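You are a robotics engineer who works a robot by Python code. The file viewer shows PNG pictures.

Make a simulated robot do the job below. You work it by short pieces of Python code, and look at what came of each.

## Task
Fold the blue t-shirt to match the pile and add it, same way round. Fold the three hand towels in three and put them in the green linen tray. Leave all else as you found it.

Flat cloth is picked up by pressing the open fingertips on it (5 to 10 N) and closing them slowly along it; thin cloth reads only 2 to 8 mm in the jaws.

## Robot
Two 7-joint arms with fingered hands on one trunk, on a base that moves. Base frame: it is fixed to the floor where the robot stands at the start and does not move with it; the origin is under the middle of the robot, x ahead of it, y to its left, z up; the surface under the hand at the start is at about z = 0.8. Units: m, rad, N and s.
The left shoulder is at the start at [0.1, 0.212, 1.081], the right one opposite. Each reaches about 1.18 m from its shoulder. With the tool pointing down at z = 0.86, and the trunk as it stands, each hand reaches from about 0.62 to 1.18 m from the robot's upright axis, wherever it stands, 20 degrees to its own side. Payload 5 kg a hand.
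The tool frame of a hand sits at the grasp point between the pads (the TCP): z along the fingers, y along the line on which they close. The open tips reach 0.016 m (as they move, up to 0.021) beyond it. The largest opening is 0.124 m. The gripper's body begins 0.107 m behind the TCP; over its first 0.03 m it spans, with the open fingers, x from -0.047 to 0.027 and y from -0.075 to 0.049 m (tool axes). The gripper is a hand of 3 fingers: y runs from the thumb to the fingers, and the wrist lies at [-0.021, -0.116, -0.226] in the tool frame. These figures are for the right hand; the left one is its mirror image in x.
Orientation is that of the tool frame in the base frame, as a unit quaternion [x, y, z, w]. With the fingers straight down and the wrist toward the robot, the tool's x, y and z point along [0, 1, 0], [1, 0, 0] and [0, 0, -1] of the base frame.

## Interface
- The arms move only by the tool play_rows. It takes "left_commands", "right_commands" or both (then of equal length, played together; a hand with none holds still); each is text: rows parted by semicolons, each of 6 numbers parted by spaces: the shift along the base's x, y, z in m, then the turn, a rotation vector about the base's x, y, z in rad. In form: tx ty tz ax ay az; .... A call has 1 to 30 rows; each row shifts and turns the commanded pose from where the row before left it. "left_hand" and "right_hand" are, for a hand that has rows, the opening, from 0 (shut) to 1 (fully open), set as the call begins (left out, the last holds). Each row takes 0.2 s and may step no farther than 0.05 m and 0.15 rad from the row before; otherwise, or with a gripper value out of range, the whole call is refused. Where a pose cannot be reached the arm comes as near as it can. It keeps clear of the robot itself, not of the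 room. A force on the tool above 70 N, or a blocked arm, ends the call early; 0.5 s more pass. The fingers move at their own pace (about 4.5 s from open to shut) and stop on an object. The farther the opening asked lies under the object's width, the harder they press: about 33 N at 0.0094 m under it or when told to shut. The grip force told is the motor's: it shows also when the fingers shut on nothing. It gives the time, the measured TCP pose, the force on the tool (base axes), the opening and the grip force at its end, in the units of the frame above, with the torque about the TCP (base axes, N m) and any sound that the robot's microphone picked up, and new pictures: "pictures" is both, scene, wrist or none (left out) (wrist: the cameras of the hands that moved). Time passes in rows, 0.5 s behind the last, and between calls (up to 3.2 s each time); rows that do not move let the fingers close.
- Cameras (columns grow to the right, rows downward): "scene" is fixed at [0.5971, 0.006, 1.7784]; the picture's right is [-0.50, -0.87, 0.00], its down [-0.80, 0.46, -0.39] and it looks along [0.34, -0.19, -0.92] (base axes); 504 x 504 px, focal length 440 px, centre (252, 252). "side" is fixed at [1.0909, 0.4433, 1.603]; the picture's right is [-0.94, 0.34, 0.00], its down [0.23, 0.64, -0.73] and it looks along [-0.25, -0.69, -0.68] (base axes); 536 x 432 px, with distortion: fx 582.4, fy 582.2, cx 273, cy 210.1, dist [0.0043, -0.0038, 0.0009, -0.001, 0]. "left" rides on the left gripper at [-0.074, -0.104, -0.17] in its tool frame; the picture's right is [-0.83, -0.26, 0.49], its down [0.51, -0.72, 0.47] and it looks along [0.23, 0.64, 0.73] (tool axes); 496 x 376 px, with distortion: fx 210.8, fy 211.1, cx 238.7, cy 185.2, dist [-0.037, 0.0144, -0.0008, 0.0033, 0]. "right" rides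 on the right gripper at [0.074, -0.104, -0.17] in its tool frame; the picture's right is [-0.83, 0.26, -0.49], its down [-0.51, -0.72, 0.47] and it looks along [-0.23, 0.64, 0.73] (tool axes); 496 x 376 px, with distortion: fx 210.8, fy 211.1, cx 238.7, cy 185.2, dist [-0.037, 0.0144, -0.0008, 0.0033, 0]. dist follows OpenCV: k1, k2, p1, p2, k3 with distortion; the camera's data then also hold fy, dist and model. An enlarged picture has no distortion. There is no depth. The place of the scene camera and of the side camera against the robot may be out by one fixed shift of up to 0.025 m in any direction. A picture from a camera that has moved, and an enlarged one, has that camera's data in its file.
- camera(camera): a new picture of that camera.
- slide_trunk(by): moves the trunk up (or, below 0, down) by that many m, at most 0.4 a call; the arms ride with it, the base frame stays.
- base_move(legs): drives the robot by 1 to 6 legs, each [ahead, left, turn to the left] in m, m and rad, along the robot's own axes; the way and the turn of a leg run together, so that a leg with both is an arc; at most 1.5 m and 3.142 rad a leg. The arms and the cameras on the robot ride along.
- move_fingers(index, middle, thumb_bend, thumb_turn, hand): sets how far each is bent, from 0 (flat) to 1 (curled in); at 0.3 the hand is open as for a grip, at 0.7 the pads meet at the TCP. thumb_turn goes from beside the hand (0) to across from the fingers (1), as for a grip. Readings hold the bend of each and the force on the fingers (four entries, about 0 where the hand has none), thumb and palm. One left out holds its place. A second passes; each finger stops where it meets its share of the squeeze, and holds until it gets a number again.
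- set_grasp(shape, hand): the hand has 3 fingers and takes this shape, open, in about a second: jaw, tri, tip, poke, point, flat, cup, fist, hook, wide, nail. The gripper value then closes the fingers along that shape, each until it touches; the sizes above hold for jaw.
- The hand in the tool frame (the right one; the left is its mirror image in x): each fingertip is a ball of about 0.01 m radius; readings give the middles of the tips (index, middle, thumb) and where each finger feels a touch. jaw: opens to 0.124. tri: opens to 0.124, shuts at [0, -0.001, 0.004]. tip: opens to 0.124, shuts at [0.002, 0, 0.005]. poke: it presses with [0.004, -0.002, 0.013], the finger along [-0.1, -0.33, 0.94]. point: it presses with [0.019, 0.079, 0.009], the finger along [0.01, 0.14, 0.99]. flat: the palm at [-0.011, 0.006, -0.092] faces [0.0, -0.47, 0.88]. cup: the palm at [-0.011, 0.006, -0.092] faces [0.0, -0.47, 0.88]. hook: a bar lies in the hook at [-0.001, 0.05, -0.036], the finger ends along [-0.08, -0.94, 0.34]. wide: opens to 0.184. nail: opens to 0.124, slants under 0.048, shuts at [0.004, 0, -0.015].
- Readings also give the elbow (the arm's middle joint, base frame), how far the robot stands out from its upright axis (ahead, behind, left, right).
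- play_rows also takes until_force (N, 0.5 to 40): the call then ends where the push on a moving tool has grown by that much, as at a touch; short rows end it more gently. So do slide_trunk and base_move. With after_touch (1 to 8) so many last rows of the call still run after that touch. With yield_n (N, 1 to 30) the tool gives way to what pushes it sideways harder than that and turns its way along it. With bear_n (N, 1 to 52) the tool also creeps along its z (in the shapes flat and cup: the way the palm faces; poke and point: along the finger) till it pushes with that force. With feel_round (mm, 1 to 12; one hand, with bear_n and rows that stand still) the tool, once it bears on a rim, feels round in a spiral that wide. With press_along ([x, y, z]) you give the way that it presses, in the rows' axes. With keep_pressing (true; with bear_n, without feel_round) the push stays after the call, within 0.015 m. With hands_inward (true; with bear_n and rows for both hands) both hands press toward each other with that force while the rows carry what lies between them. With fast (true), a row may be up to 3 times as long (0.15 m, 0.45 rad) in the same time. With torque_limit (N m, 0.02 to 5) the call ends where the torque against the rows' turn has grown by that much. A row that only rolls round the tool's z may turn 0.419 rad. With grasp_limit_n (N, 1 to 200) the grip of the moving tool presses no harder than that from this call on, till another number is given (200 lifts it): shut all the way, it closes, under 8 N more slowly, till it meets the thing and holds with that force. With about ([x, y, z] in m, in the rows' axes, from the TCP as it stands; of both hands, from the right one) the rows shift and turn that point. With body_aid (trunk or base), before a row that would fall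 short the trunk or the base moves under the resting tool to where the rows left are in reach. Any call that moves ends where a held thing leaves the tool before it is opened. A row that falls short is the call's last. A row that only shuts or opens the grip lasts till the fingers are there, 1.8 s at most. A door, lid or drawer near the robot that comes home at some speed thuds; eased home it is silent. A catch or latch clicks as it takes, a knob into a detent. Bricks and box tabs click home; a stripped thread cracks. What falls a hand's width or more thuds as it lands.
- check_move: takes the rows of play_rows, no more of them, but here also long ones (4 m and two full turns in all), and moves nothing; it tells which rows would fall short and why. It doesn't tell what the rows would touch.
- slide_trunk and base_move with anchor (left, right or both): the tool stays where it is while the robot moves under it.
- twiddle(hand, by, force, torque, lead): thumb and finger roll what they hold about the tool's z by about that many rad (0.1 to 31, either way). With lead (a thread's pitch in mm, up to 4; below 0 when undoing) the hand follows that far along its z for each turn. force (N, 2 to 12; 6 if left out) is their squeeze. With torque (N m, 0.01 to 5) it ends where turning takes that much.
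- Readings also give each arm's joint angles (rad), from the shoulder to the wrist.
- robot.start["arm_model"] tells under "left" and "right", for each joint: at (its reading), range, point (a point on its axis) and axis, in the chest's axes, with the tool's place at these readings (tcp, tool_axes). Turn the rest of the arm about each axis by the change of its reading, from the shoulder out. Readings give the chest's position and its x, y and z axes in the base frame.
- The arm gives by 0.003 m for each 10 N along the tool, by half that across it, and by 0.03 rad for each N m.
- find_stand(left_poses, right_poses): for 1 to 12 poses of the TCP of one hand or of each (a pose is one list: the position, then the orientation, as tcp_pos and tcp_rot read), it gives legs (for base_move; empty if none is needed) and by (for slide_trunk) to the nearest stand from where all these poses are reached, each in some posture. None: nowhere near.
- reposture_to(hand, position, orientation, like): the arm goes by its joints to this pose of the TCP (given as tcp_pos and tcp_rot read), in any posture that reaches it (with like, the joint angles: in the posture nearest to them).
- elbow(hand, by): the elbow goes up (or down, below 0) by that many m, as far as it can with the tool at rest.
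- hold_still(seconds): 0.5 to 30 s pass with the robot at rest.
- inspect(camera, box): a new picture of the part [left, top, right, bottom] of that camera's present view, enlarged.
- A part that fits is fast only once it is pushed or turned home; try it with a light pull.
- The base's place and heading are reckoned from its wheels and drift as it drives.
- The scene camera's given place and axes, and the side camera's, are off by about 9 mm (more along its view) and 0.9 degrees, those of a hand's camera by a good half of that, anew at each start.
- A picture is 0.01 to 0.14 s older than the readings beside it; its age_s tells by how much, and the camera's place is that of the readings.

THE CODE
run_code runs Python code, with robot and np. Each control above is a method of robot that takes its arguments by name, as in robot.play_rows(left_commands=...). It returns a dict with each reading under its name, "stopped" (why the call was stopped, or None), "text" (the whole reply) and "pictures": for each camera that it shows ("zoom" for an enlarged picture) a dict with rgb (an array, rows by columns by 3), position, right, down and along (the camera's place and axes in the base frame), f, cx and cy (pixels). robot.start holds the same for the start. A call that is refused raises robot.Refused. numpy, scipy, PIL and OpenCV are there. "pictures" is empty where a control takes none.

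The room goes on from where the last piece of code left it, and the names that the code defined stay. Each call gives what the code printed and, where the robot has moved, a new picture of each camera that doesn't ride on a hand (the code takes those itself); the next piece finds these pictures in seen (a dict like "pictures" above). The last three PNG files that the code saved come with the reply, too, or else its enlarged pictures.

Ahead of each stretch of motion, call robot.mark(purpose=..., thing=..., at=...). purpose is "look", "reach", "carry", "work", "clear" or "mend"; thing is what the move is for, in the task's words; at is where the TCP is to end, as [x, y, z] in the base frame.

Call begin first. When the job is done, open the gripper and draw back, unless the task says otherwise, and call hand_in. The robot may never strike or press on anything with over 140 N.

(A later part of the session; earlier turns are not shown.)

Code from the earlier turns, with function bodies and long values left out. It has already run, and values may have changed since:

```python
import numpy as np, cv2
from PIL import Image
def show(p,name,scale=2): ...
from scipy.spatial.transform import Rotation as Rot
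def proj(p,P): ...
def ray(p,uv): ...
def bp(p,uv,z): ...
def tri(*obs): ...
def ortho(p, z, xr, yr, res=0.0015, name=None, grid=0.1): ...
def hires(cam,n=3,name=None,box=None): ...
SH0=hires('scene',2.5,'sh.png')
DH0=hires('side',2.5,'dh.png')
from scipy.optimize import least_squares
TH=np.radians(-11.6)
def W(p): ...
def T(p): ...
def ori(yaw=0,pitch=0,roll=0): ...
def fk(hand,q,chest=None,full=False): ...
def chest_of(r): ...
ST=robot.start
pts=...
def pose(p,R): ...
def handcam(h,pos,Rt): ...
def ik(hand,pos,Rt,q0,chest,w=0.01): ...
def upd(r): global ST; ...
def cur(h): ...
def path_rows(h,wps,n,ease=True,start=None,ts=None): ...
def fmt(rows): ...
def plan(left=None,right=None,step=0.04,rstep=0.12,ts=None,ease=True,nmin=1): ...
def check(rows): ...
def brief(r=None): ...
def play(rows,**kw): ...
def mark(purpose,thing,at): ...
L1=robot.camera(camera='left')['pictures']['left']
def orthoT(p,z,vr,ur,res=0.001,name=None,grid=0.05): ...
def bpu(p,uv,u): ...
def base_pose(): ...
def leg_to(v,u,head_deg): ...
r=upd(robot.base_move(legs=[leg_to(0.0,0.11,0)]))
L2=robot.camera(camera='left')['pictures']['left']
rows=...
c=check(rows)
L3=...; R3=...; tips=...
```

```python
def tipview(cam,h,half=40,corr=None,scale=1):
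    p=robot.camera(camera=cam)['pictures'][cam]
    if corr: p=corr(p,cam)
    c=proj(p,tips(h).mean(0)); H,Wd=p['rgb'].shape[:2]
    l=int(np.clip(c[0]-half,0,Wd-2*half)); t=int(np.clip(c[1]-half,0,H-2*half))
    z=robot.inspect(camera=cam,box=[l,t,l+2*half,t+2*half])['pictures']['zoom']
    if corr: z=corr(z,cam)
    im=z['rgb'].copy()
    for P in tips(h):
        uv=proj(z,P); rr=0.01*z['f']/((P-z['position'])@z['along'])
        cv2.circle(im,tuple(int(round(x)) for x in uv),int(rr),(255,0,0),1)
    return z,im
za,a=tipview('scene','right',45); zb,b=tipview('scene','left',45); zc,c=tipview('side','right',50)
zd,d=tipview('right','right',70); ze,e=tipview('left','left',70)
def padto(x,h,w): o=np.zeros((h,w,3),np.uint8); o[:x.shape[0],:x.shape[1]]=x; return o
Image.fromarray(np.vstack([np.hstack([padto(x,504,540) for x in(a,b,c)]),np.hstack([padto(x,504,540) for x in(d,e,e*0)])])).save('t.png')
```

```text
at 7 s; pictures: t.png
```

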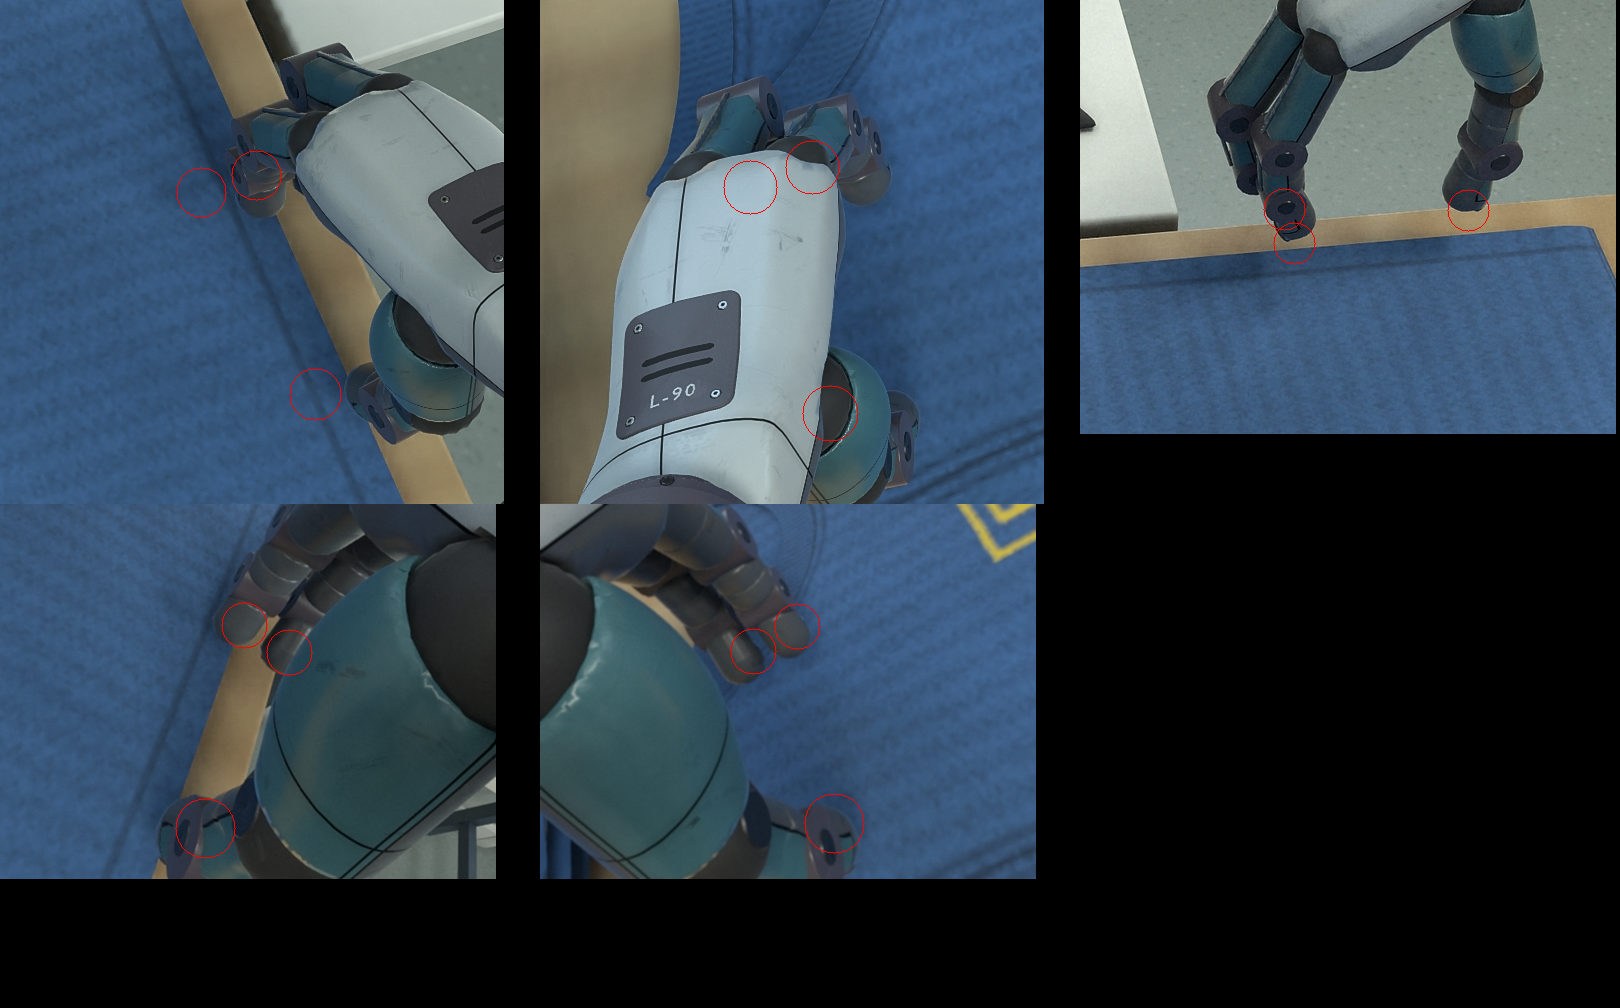

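```python
def corrected(p,x,Rt=None):
    q=dict(p); dR=Rot.from_rotvec(x[3:]); dp=np.array(x[:3])
    if Rt is not None: dR=Rt*dR*Rt.inv(); dp=Rt.apply(dp)
    q['position']=np.asarray(p['position'])+dp
    for k in('right','down','along'): q[k]=dR.apply(np.asarray(p[k]))
    return q
RL=cur('left')[1]; RR=cur('right')[1]; tl=tips('left'); tr=tips('right')
known=[('scene',za,(261,193),tr[0]),('scene',za,(372,389),tr[2]),('scene',zb,(325,179),tl[0]),('scene',zb,(350,418),tl[2]),
('side',zc,(214,221),tr[0]),('side',zc,(383,190),tr[2]),('right',zd,(240,120),tr[0]),('right',zd,(286,147),tr[1]),('left',ze,(250,131),tl[0]),('left',ze,(198,156),tl[1])]
lm={k:[('scene',SH0,a),('side',DH0,b)] for k,(a,b) in pts.items()} if isinstance(pts,dict) else None
pts2={'shelf FL top':((277,552),(606,615)),'shelf FL bot':((289,571),(608,652)),'shelf FR top':((922,373),(542,114)),
'tray rim FL':((280,470),(566,447)),'tray rim FR':((906,300),(521,20)),'tray rim BR':((775,43),(101,42)),
'_table FR':((1099,1069),(1114,459)),'_hem near':((1025,977),(1026,484)),'_armpit far':((417,606),(419,1010)),'_armpit near':((563,1142),(1228,917)),
'_print b':((403,767),(688,1055)),'_print c':((455,974),(1013,1016)),'_sleeve far lo':((423,561),(340,988)),'_sleeve near lo':((600,1195),(1287,881)),
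'white table corner':((968,756),(786,478))}
lm={k:[('scene',SH0,a),('side',DH0,b)] for k,(a,b) in pts2.items()}
lm['_print a']=[('scene',SH0,(336,786))]; lm['_print d']=[('scene',SH0,(383,998))]
for k,vu in(('_print a',(0.932,0.320)),('_print b',(0.930,0.251)),('_print c',(0.727,0.254)),('_print d',(0.730,0.323))): lm[k].append(('left',L3,proj(L3,W([*vu,0.79]))))
lm['_hem near'].append(('right',R3,proj(R3,W([0.563,-0.199,0.79]))))
names=list(lm); X0=np.array([tri((SH0,lm[k][0][2]),(lm[k][1][1],lm[k][1][2]))[0] for k in names])
ci={'scene':0,'side':1,'left':2,'right':3}; CR={'scene':None,'side':None,'left':RL,'right':RR}
def res(x):
    c=x[:24].reshape(4,6); sh=x[24:27]; zt=x[27]; X=x[28:].reshape(-1,3); out=[]
    def e(cam,p,uv,P,s):
        q=corrected(p,c[ci[cam]],CR[cam]); d=(P-q['position'])@q['along']; return (proj(q,P)-uv)/q['f']*d/s
    for cam,p,uv,P in known: out+=list(e(cam,p,uv,P,0.003 if cam in('scene','side') else 0.001))
    for k,P in zip(names,X):
        for cam,p,uv in lm[k]: out+=list(e(cam,p,uv,P,0.0015 if cam in('scene','side') else 0.003))
        if k[0]=='_': out.append((P[2]-zt)/0.001)
    for i in(0,1): out+=list((c[i,:3]-sh)/0.006)+list(c[i,3:]/0.01)
    for i in(2,3): out+=list(c[i,:3]/0.003)+list(c[i,3:]/0.006)
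    out+=list(sh/0.015)
    return np.array(out)
s=least_squares(res,np.r_[np.zeros(27),0.79,X0.ravel()])
print(s.cost,s.x[:24].reshape(4,6),s.x[24:28])
for k,P in zip(names,s.x[28:].reshape(-1,3)): print(k,T(P))
CC=s.x[:24].reshape(4,6).copy()
```

```text
15.58462382851332 [[ 0.0055  0.0086 -0.0049  0.0086 -0.0054 -0.0056]
 [ 0.0001  0.0024 -0.018  -0.0009  0.0074  0.0021]
 [-0.0034  0.0039  0.0035 -0.0018 -0.0041 -0.0011]
 [-0.0022  0.0018  0.0017 -0.0006 -0.0012 -0.0004]] [ 0.0026  0.0051 -0.0106  0.8008]
shelf FL top [0.9508 0.2521 1.1648]
shelf FL bot [0.9497 0.2516 1.1415]
shelf FR top [ 0.9464 -0.1826  1.162 ]
tray rim FL [0.9615 0.2272 1.2324]
tray rim FR [ 0.9562 -0.1582  1.2331]
tray rim BR [ 1.1904 -0.1647  1.2296]
_table FR [ 0.4843 -0.2237  0.8005]
_hem near [ 0.5683 -0.1994  0.8009]
_armpit far [1.0665 0.2048 0.8007]
_armpit near [0.571  0.209  0.8005]
_print b [0.9143 0.2548 0.8009]
_print c [0.7233 0.2565 0.8009]
_sleeve far lo [1.112  0.1861 0.801 ]
_sleeve near lo [0.5248 0.1912 0.801 ]
white table corner [ 0.7613 -0.2388  0.7959]
_print a [0.9163 0.3177 0.8007]
_print d [0.7243 0.3199 0.8008]
at 7 s; pictures: none, as the robot has not moved
```

```python
def fix(p,cam):
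    if cam in('scene','side'): return corrected(p,CC[ci[cam]])
    return corrected(p,CC[ci[cam]],cur(cam)[1])
def cam(name): return fix(robot.camera(camera=name)['pictures'][name],name)
def hi(name,n=2.5,fn=None,box=None): return fix(hires(name,n,fn,box),name)
Z=lambda n: np.zeros((n,6))
rows=plan(left=[(W([0.685,0.432,0.822]),ori())],right=[(W([0.685,-0.172,0.822]),ori())],step=0.016)
mark('reach','the blue t-shirt',W([0.685,0.432,0.815]))
play(rows); 
r=play({'left':Z(4),'right':Z(4)},bear_n=7); brief(); print(r['text'])
```

```text
t 9.1 stopped: None
  left T [0.6845 0.4324 0.8141] yaw,roll,-pitch [-0.  -0.4 -0.1] F [0.2, -0.4, 7.5] w 0.0612 g 0.1 elbowT [0.25 0.76 0.99]
  right T [ 0.6851 -0.1715  0.8157] yaw,roll,-pitch [-0.2  0.1 -0.1] F [0.4, 0.1, 7.8] w 0.0631 g 0.0 elbowT [ 0.29 -0.51  0.9 ]
time_s: 9.1
left_tcp_pos: [0.7575, 0.2859, 0.8141]
left_tcp_rot: [0.775, 0.632, -0.002, 0.003]
left_ft_force: [0.2, -0.4, 7.5]
left_mean force: [0.13, -0.23, 2.85]
left_torque: [0.08, 0.18, 0.03]
left_grip_width: 0.0612
left_grasp_force: 0.1
left_shape: jaw
left_bend: [0.5, 0.5, 0.5, 1.0]
left_finger forces: [0.0, 0.1, 0.1, 0.0, 0.0, 0.0]
left_fingertips: [[-0.0082, 0.0404, 0.005], [0.0145, 0.0408, 0.0053], [-0.0007, -0.0403, 0.0034]]
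left_joint angles: [1.546, 1.239, -0.918, 2.171, 0.923, -1.269, 0.899]
left_elbow: [0.4009, 0.696, 0.9868]
right_tcp_pos: [0.6366, -0.3058, 0.8157]
right_tcp_rot: [0.776, 0.631, 0.001, 0.0]
right_ft_force: [0.4, 0.1, 7.8]
right_mean force: [0.23, -0.21, 3.36]
right_torque: [0.06, 0.03, 0.0]
right_grip_width: 0.0631
right_grasp_force: 0.0
right_shape: jaw
right_bend: [0.5, 0.5, 0.49, 1.0]
right_finger forces: [0.0, 0.0, 0.1, 0.0, 0.0, 0.1]
right_fingertips: [[0.008, 0.0418, 0.0056], [-0.015, 0.0412, 0.0049], [-0.0002, -0.0428, 0.0034]]
right_joint angles: [1.34, 1.042, -0.639, 2.201, -2.327, 1.492, -2.281]
right_elbow: [0.181, -0.554, 0.9031]
left joints allow a turn about the tool's z of: [3.84, -1.92]
right joints allow a turn about the tool's z of: [5.411, -0.524]
trunk travel left (down, up): [-0.271, 0.293]
robot x, y, heading: [0.0209, 0.1042, -0.194]
stands out: [0.77, 0.3, 0.74, 0.71]
chest position: [0.0997, 0.0886, 1.0938]
chest axes: [[0.7896, -0.1604, -0.5922], [0.1991, 0.98, 0.0], [0.5804, -0.1179, 0.8058]]
at 9 s; pictures: scene, side
```

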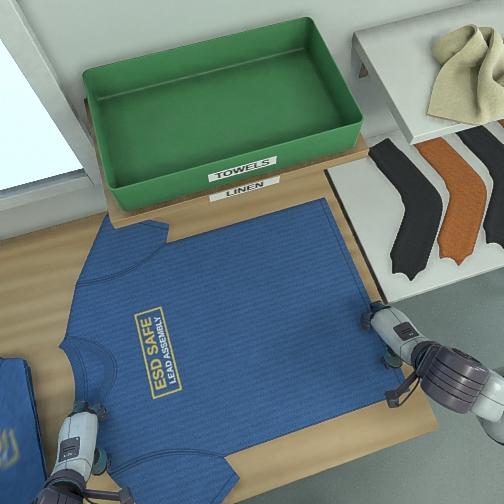

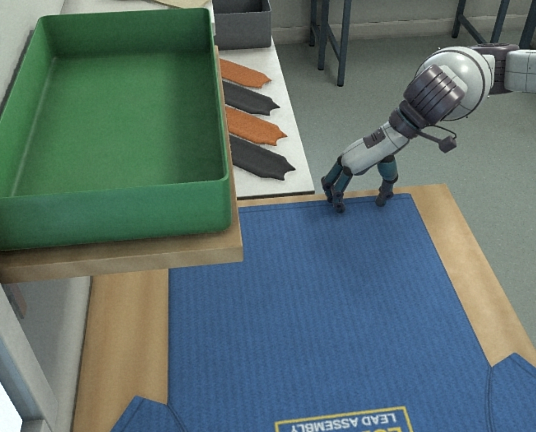

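```python
mark('work','the blue t-shirt',W([0.685,0.432,0.815]))
r=play({'left':Z(10),'right':Z(10)},bear_n=7,left_hand=0,right_hand=0); brief()
print(r['left_finger forces'],r['right_finger forces'],r['left_fingertips'],r['right_fingertips'])
def wrists(name='w.png',box=(150,100,346,300)):
    ims=[robot.inspect(camera=h,box=list(box))['pictures']['zoom']['rgb'] for h in('left','right')]
    Image.fromarray(np.hstack(ims)).resize((int(ims[0].shape[1]*2*1.4),int(ims[0].shape[0]*1.4)),Image.LANCZOS).save(name)
wrists(box=(130,130,370,330))
```

```text
t 14.2 stopped: None
  left T [0.6843 0.4315 0.8142] yaw,roll,-pitch [-0.  -0.5 -0.3] F [-0.7, -1.0, 6.5] w 0.0 g 33.2 elbowT [0.25 0.76 0.99]
  right T [ 0.6845 -0.171   0.8162] yaw,roll,-pitch [-0.2  0.2  0. ] F [-1.0, 1.5, 7.3] w 0.0 g 32.9 elbowT [ 0.29 -0.51  0.9 ]
[0.1, 0.0, 0.0, 0.0, 0.0, 0.0] [0.0, 0.0, 0.0, 0.0, 0.0, 0.0] [[-0.0091, 0.0034, 0.0053], [0.0172, 0.0042, 0.0041], [-0.0001, -0.0171, 0.0038]] [[0.0084, 0.0013, 0.0044], [-0.0122, 0.0027, 0.0047], [-0.0005, -0.0144, 0.0038]]
at 14 s; pictures: scene, side, w.png
```

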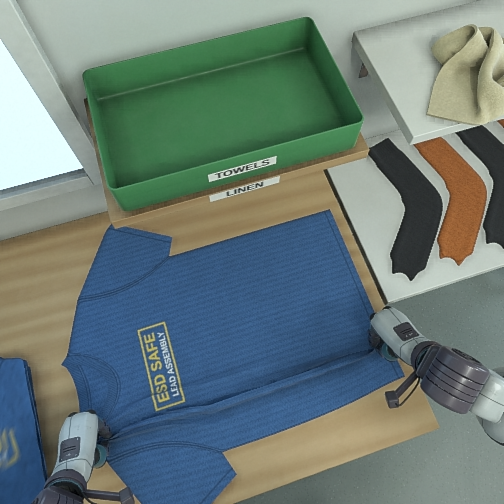

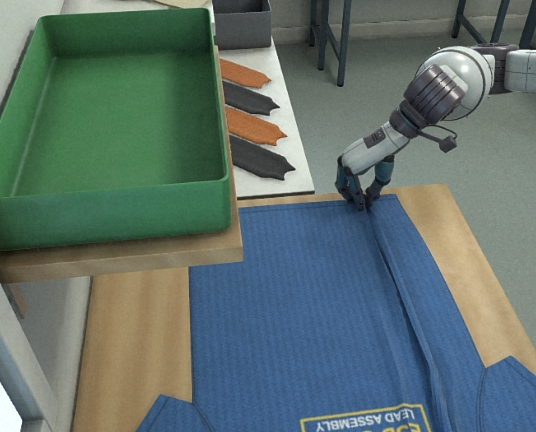

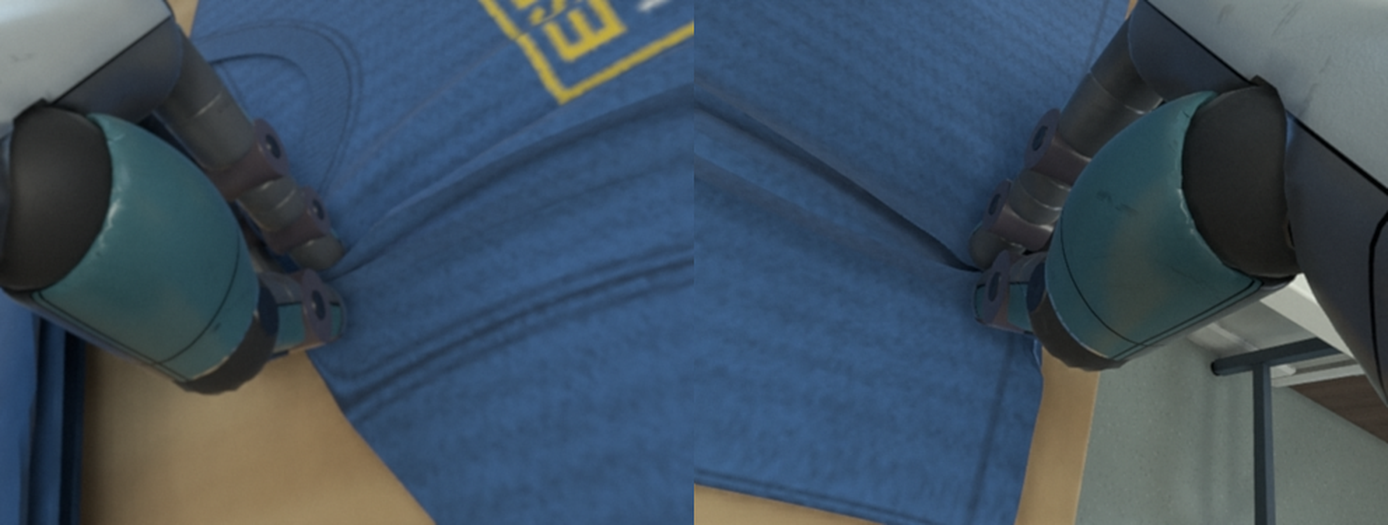

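```python
z=robot.inspect(camera='side',box=[320,150,440,250]); show(z['pictures']['zoom'],'z1.png',1.5)
def both(vz,uL=0.432,uR=-0.172,**kw):
    return plan(left=[(W([v,uL,z]),ori(0,p)) for v,z,p in vz],right=[(W([v,uR,z]),ori(0,p)) for v,z,p in vz],**kw)
rows=both([(0.70,0.86,0),(0.78,0.98,5),(0.86,1.07,12)],step=0.025)
c=check(rows); print(len(rows['left']),c)
if 'every row' in c:
    mark('work','the blue t-shirt',W([0.86,0.432,1.07]))
    play(rows); brief()
    Image.fromarray(np.hstack([cam('left')['rgb'],cam('right')['rgb']])).resize((1488,564),Image.LANCZOS).save('w.png')
```

```text
15 every row is in reach
left fingertips at the last pose, as now bent (base frame): [[0.932, 0.241, 1.061], [0.938, 0.267, 1.063], [0.914, 0.254, 1.058]]
right fingertips at the last pose, as now bent (base frame): [[0.812, -0.334, 1.063], [0.81, -0.355, 1.063], [0.795, -0.341, 1.06]]
t 17.7 stopped: None
  left T [0.8611 0.4324 1.0654] yaw,roll,-pitch [  0.4   0.3 -11.6] F [-0.8, -1.6, -0.2] w 0.0 g 32.5 elbowT [0.4  0.68 1.03]
  right T [ 0.8608 -0.1726  1.0668] yaw,roll,-pitch [  0.2  -0.1 -11.9] F [-0.1, 0.9, -0.4] w 0.0 g 32.6 elbowT [ 0.44 -0.42  0.98]
at 18 s; pictures: scene, side, z1.png, w.png
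```

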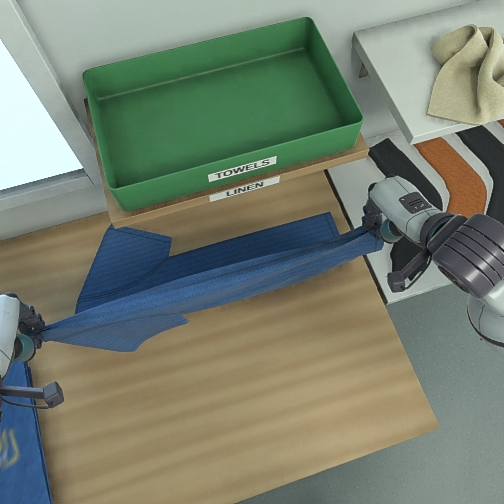

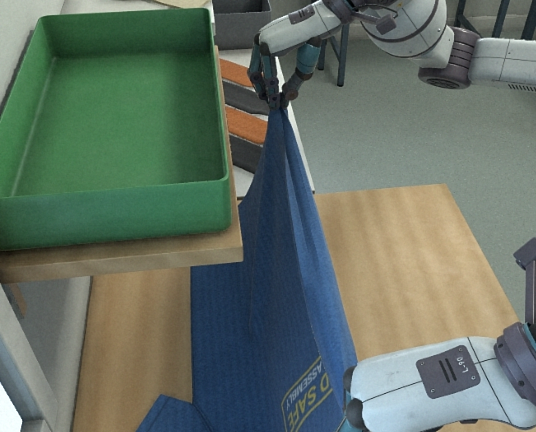

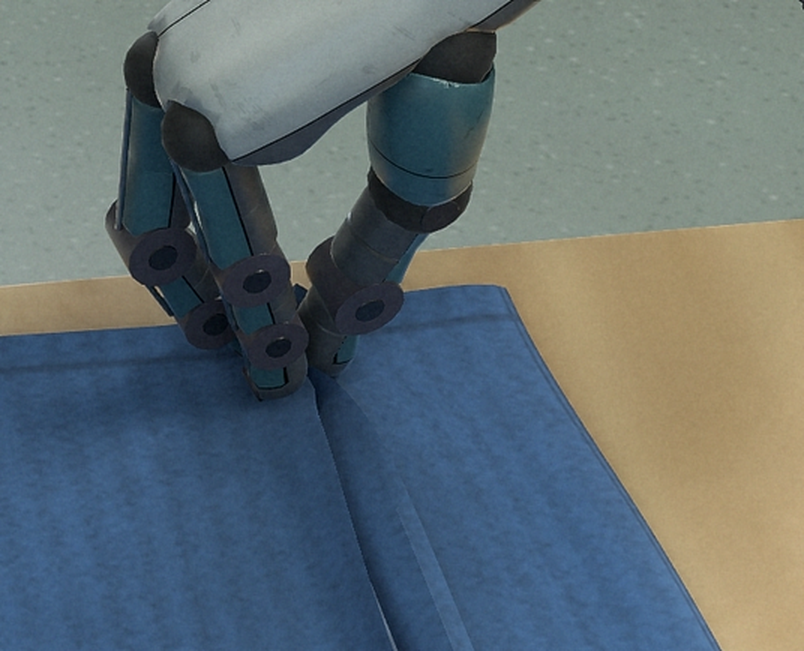

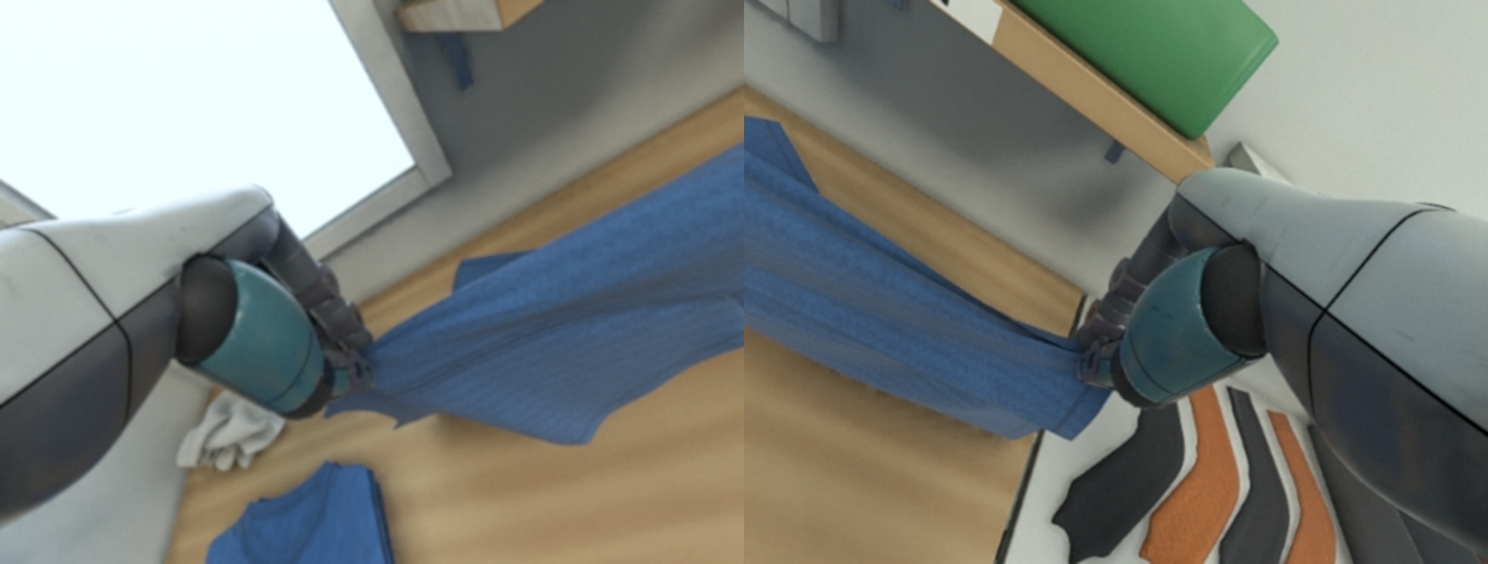

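```python
S=hi('scene',3,'sh.png',box=[0,170,420,420]); Lh=hi('left',2,'lh.png')
```

```text
at 19 s; pictures: sh.png, lh.png
```

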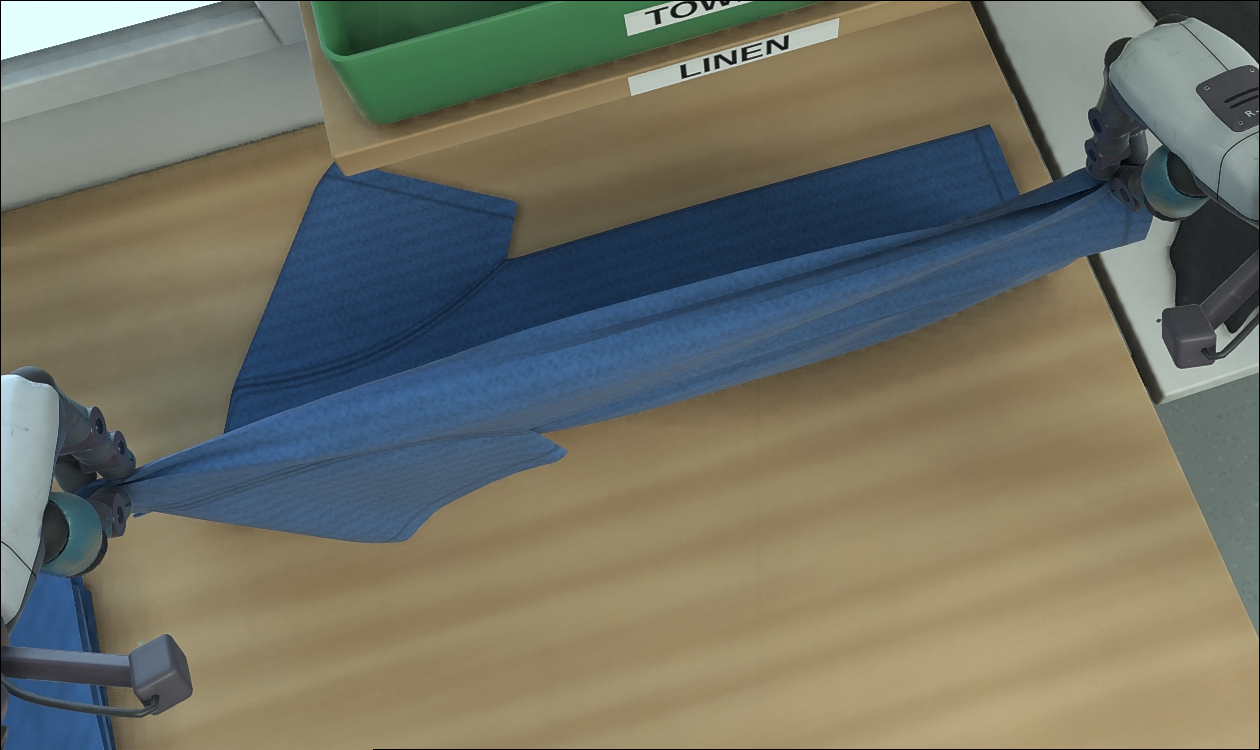

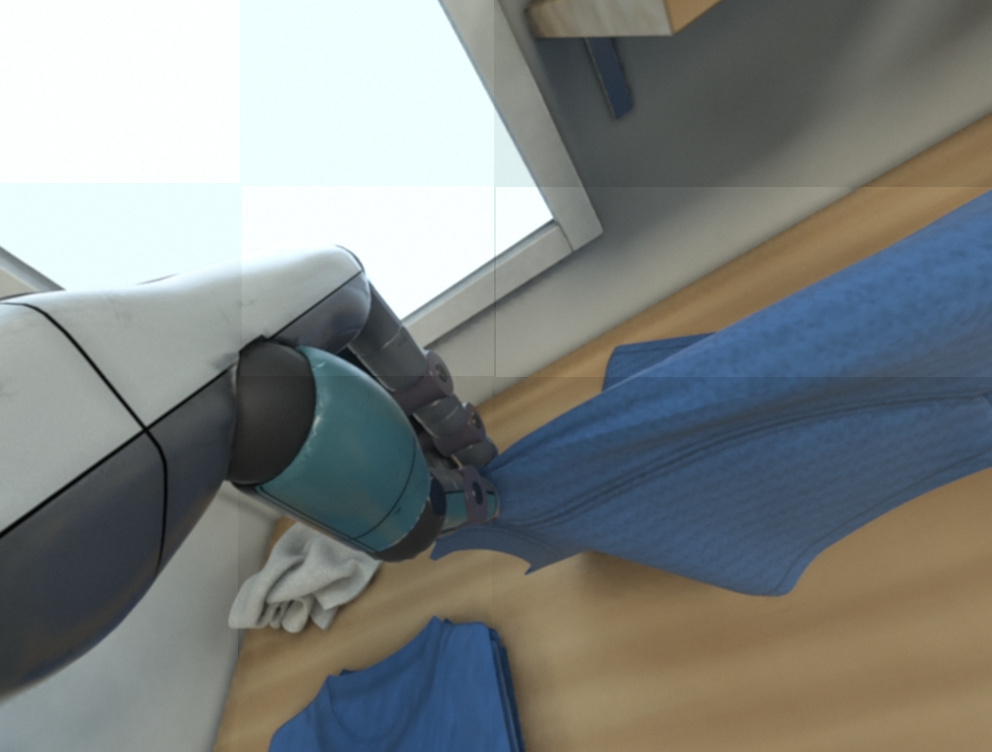

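```python
X,e=tri((S,(404,542)),(Lh,(784,595))); print('sleeve tip',T(X),e)
X,e=tri((S,(533,431)),(Lh,(983,399))); print('armpit',T(X),e)
for nm,uv in(('hem far',(990,125)),('armpit far',(507,260)),('sleeve lo',(517,203)),('shoulder',(233,389))): print(nm,T(bp(S,uv,0.801)))
```

```text
sleeve tip [0.8249 0.3262 0.8434] [0.0003, 0.0003]
armpit [0.8392 0.2099 0.956 ] [0.0002, 0.0002]
hem far [ 1.0179 -0.2019  0.801 ]
armpit far [1.0288 0.2083 0.801 ]
sleeve lo [1.0747 0.1883 0.801 ]
shoulder [0.9922 0.4344 0.801 ]
at 19 s; pictures: none, as the robot has not moved
```

```python
rows=both([(0.855,1.022,12),(0.795,0.995,13),(0.715,0.915,16),(0.665,0.88,20),(0.605,0.825,25)],step=0.02)
c=check(rows); print(len(rows['left']),c)
if 'every row' in c:
    mark('work','the blue t-shirt',W([0.605,0.432,0.825]))
    play(rows); brief()
    S=hi('scene',2.5,'sh.png',box=[0,170,504,504])
    Image.fromarray(np.hstack([cam('left')['rgb'],cam('right')['rgb']])).resize((1488,564),Image.LANCZOS).save('w.png')
```

```text
24 left hand would fall short: row 24 (row 24: joint 4 at its end (1 is at the shoulder); short by 0.006 m and 0.0 rad; the last pose is in reach with the trunk moved by 0.05 m; with body_aid the robot looks for a place from which the rows are in reach)
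right hand would fall short: row 22, 23 (row 22: joint 4 at its end (1 is at the shoulder); short by 0.018 m and 0.017 rad; the last pose is in reach with the trunk moved by 0.05 m; with body_aid the robot looks for a place from which the rows are in reach)
left fingertips at the last pose, as now bent (base frame): [[0.683, 0.292, 0.822], [0.687, 0.313, 0.822], [0.666, 0.303, 0.815]]
right fingertips at the last pose, as now bent (base frame): [[0.562, -0.282, 0.822], [0.56, -0.303, 0.822], [0.547, -0.289, 0.816]]
at 19 s; pictures: scene, side
```

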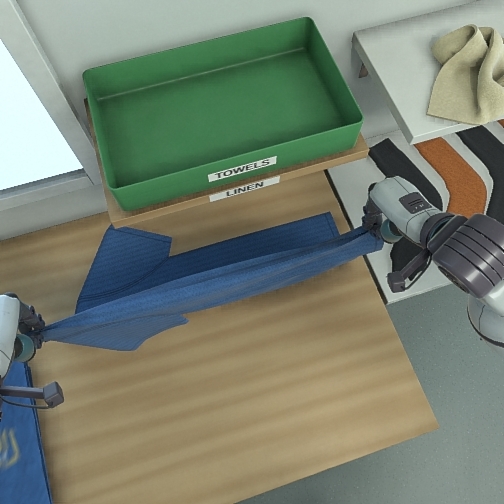

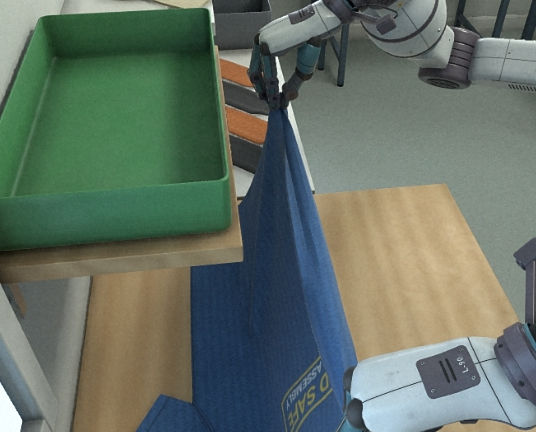

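```python
rows=both([(0.855,1.022,11),(0.795,0.995,9),(0.715,0.915,5),(0.665,0.88,3),(0.608,0.825,2)],step=0.02)
c=check(rows); print(len(rows['left']),c)
if 'every row' in c:
    mark('work','the blue t-shirt',W([0.608,0.432,0.825]))
    play(rows); brief()
    S=hi('scene',2.5,'sh.png',box=[0,170,504,504])
    Image.fromarray(np.hstack([cam('left')['rgb'],cam('right')['rgb']])).resize((1488,564),Image.LANCZOS).save('w.png')
```

```text
24 every row is in reach
left fingertips at the last pose, as now bent (base frame): [[0.684, 0.291, 0.82], [0.689, 0.313, 0.82], [0.666, 0.303, 0.821]]
right fingertips at the last pose, as now bent (base frame): [[0.564, -0.282, 0.821], [0.561, -0.303, 0.82], [0.547, -0.289, 0.821]]
t 23.9 stopped: None
  left T [0.6071 0.4323 0.8256] yaw,roll,-pitch [-0.1 -0.3 -2.6] F [0.1, -1.0, 0.4] w 0.0 g 32.5 elbowT [0.19 0.79 1.03]
  right T [ 0.6079 -0.1724  0.8252] yaw,roll,-pitch [-0.3 -0.2 -2.3] F [0.4, 0.3, 0.9] w 0.0 g 32.9 elbowT [ 0.23 -0.54  0.94]
at 24 s; pictures: scene, side, sh.png, w.png
```

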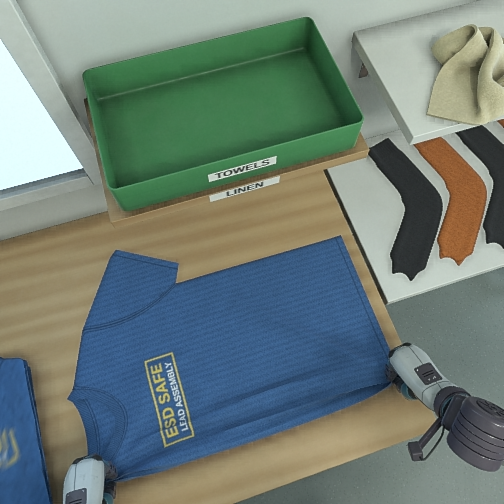

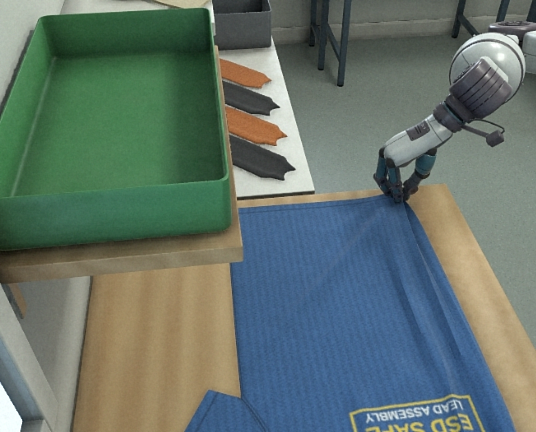

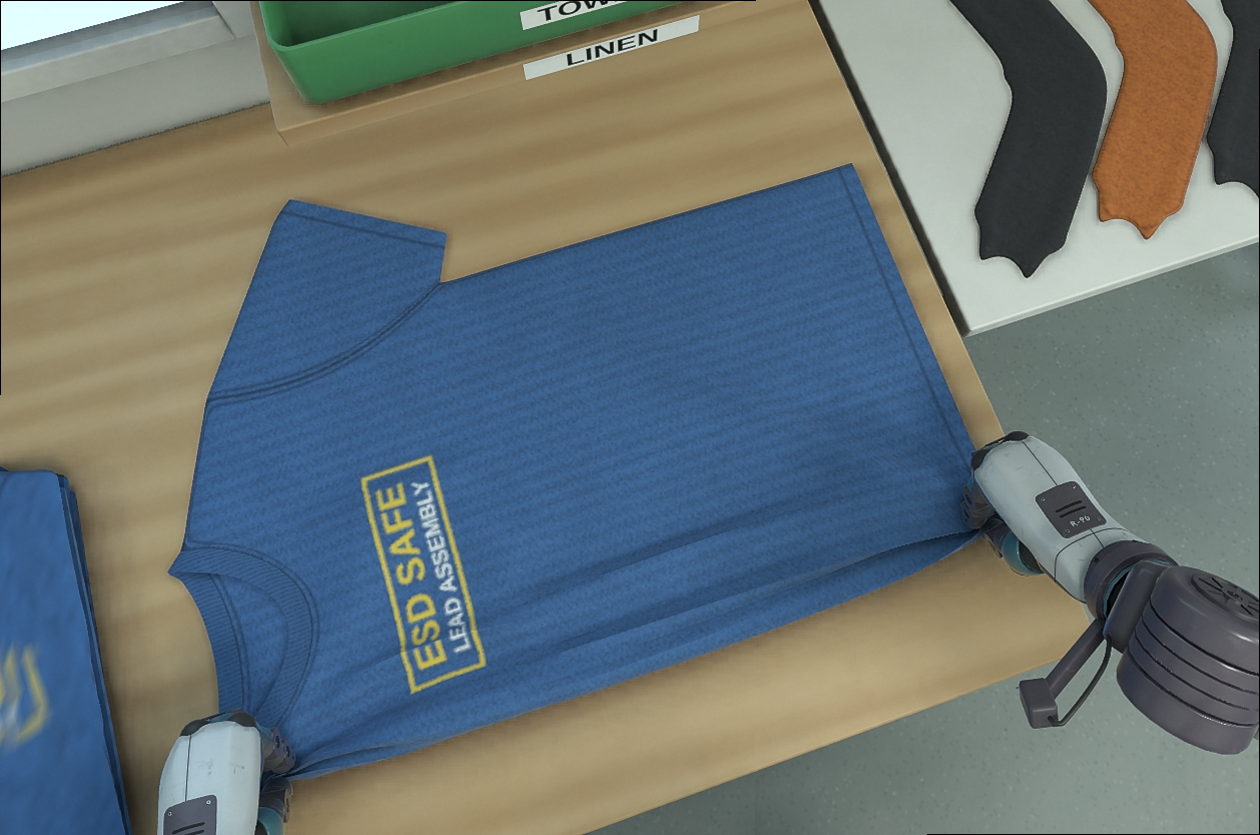

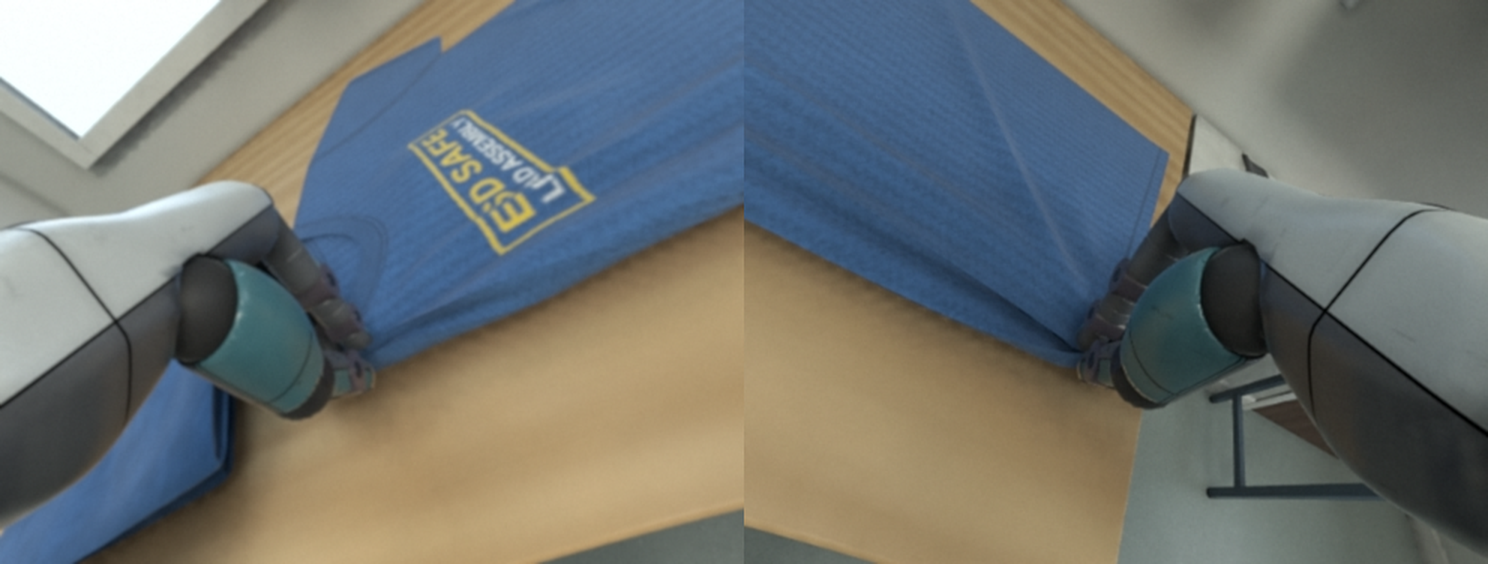

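```python
for nm,uv in(('hem far',(852,164)),('armpit far',(441,283)),('sleeve tip',(289,200)),('shoulder',(207,401)),('collar',(168,571)),('print a',(361,478)),('print d',(413,692)),('edge mid',(700,648))): print(nm,T(bp(S,uv,0.803)))
mark('clear','the blue t-shirt',W([0.61,0.432,0.87]))
up=np.array([[0,0,0,0,0,0]]*3+[[0,0,0.006,0,0,0],[0,0,0.012,0,0,0]],float)
play({'left':up,'right':up},left_hand=0.3,right_hand=0.3); brief()
mark('reach','the blue t-shirt',W([0.83,0.432,0.86]))
rows=both([(0.64,0.885,2),(0.76,0.89,0),(0.83,0.865,0)],step=0.04)
play(rows,left_hand=0.45,right_hand=0.45); brief()
S=hi('scene',2.5,'sh.png',box=[0,170,504,504])
orthoT(S,0.803,(0.45,1.15),(-0.3,0.65),name='o1.png')
```

```text
hem far [ 0.948  -0.2011  0.803 ]
armpit far [0.9575 0.2082 0.803 ]
sleeve tip [1.0858 0.3259 0.803 ]
shoulder [0.9166 0.435  0.803 ]
collar [0.783  0.4915 0.803 ]
print a [0.8066 0.3193 0.803 ]
print d [0.6268 0.3177 0.803 ]
edge mid [0.5846 0.0864 0.803 ]
t 26.3 stopped: None
  left T [0.6071 0.4324 0.8434] yaw,roll,-pitch [-0.1 -0.3 -2.4] F [-0.4, 0.2, 0.2] w 0.0384 g 0.0 elbowT [0.19 0.79 1.03]
  right T [ 0.6074 -0.1725  0.8436] yaw,roll,-pitch [-0.1 -0.2 -2.2] F [-0.1, 0.1, -0.1] w 0.038 g 0.0 elbowT [ 0.24 -0.54  0.94]
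t 28.5 stopped: None
  left T [0.83   0.4313 0.8653] yaw,roll,-pitch [-0.3  0.1  0.2] F [-0.6, 0.3, 0.8] w 0.0543 g 0.0 elbowT [0.37 0.7  0.96]
  right T [ 0.8297 -0.1714  0.8643] yaw,roll,-pitch [-0.   0.1  0.1] F [-0.4, -0.3, 0.2] w 0.054 g 0.1 elbowT [ 0.39 -0.44  0.91]
at 29 s; pictures: scene, side, sh.png, o1.png
```

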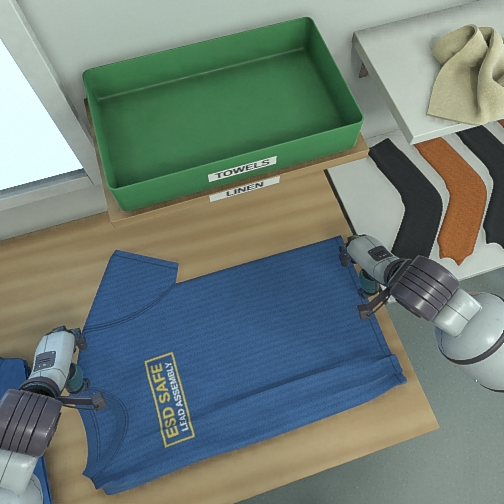

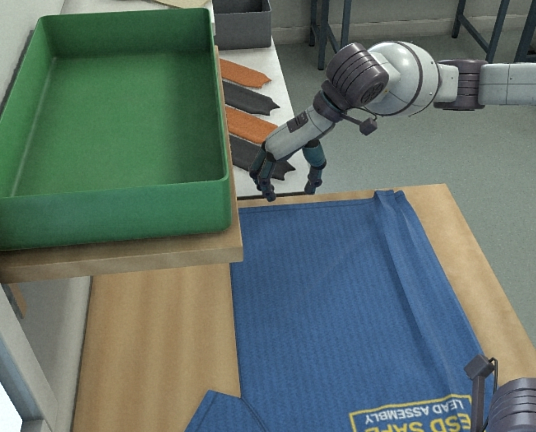

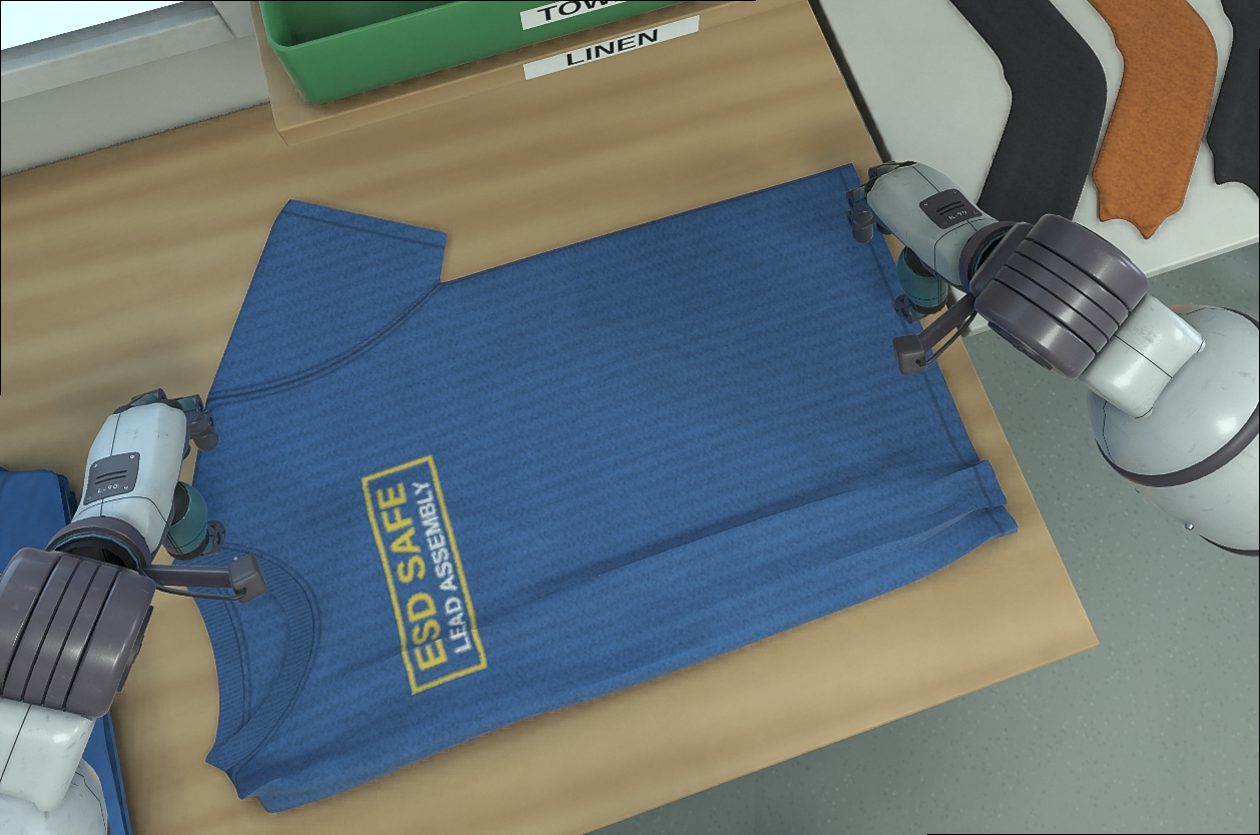

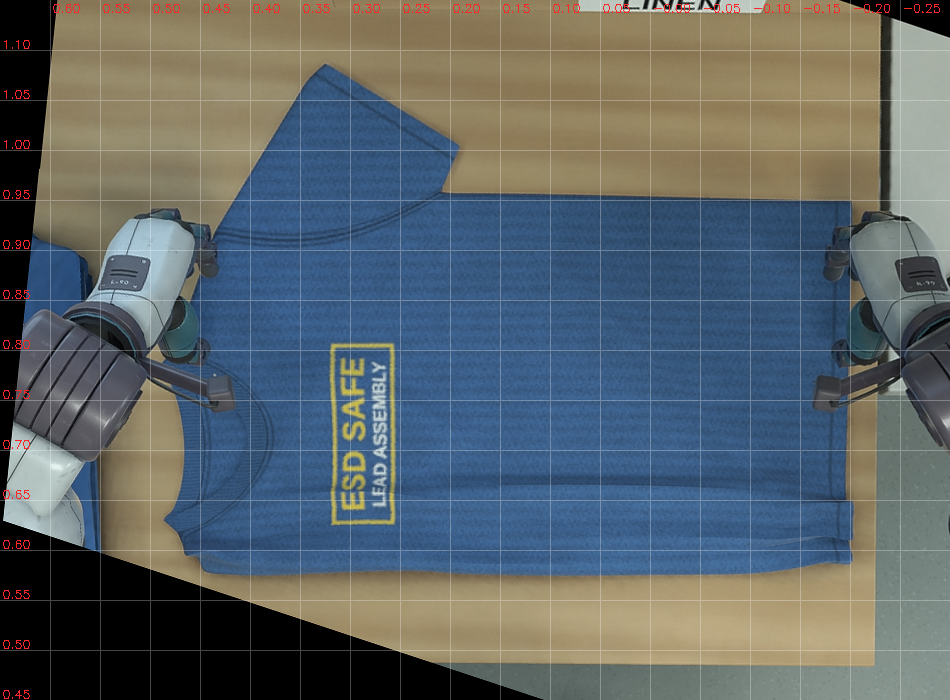

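```python
def both2(vz,dv=0.004,uL=0.432,uR=-0.172,**kw):
    return plan(left=[(W([v+dv,uL,z]),ori(0,p)) for v,z,p in vz],right=[(W([v-dv,uR,z]),ori(0,p)) for v,z,p in vz],**kw)
for p in(0,-8,-15):
    print(p,check(both2([(0.838,0.82,0),(0.80,0.88,0),(0.70,0.98,p/2),(0.585,1.048,p)],step=0.04)))
```

```text
0 every row is in reach
left fingertips at the last pose, as now bent (base frame): [[0.7, 0.289, 1.043], [0.704, 0.312, 1.043], [0.626, 0.313, 1.044]]
right fingertips at the last pose, as now bent (base frame): [[0.573, -0.284, 1.043], [0.569, -0.308, 1.043], [0.498, -0.278, 1.045]]
-8 every row is in reach
left fingertips at the last pose, as now bent (base frame): [[0.699, 0.289, 1.037], [0.703, 0.312, 1.037], [0.626, 0.313, 1.049]]
right fingertips at the last pose, as now bent (base frame): [[0.572, -0.284, 1.038], [0.568, -0.308, 1.038], [0.498, -0.278, 1.05]]
-15 every row is in reach
left fingertips at the last pose, as now bent (base frame): [[0.697, 0.289, 1.033], [0.702, 0.313, 1.033], [0.626, 0.313, 1.054]]
right fingertips at the last pose, as now bent (base frame): [[0.571, -0.284, 1.034], [0.567, -0.307, 1.033], [0.498, -0.278, 1.055]]
at 29 s; pictures: scene, side
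```

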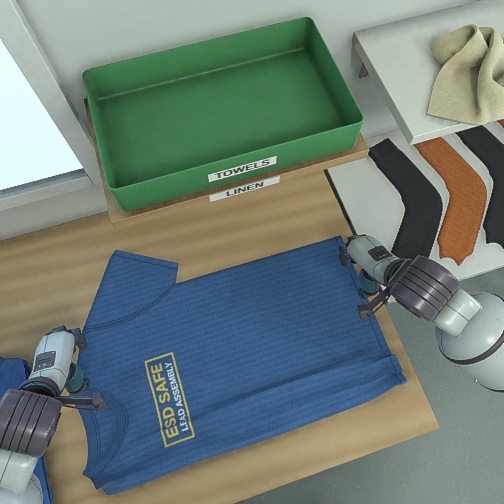

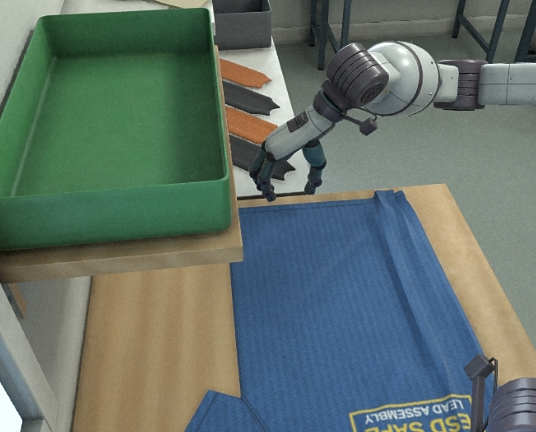

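```python
def pinch(hands,n=7,touch=3,close=8,axis=None):
    kw={} if axis is None else dict(press_along=axis)
    r=play({h:Z(touch) for h in hands},bear_n=n,**kw)
    print('touch',[(h,T(r[h+'_tcp_pos']).round(4),r[h+'_ft_force']) for h in hands])
    r=play({h:Z(close) for h in hands},bear_n=n,**{h+'_hand':0 for h in hands},**kw)
    print('pinch',[(h,T(r[h+'_tcp_pos']).round(4),r[h+'_ft_force'],r[h+'_grip_width'],r[h+'_grasp_force']) for h in hands])
    return r
mark('reach','the blue t-shirt',W([0.842,0.428,0.815]))
play(both2([(0.838,0.821,0)],uL=0.428,step=0.02))
mark('work','the blue t-shirt',W([0.842,0.428,0.815]))
pinch(['left','right'])
wrists(box=(130,130,370,330))
```

```text
touch [('left', array([0.8416, 0.4282, 0.814 ]), [0.3, -0.1, 3.7]), ('right', array([ 0.8341, -0.1721,  0.8158]), [-0.3, -0.5, 5.2])]
pinch [('left', array([0.8416, 0.4278, 0.8141]), [-0.1, -2.2, 5.8], 0.0, 33.2), ('right', array([ 0.834 , -0.1716,  0.8157]), [-1.4, 1.2, 7.3], 0.0, 33.2)]
at 36 s; pictures: scene, side, w.png
```

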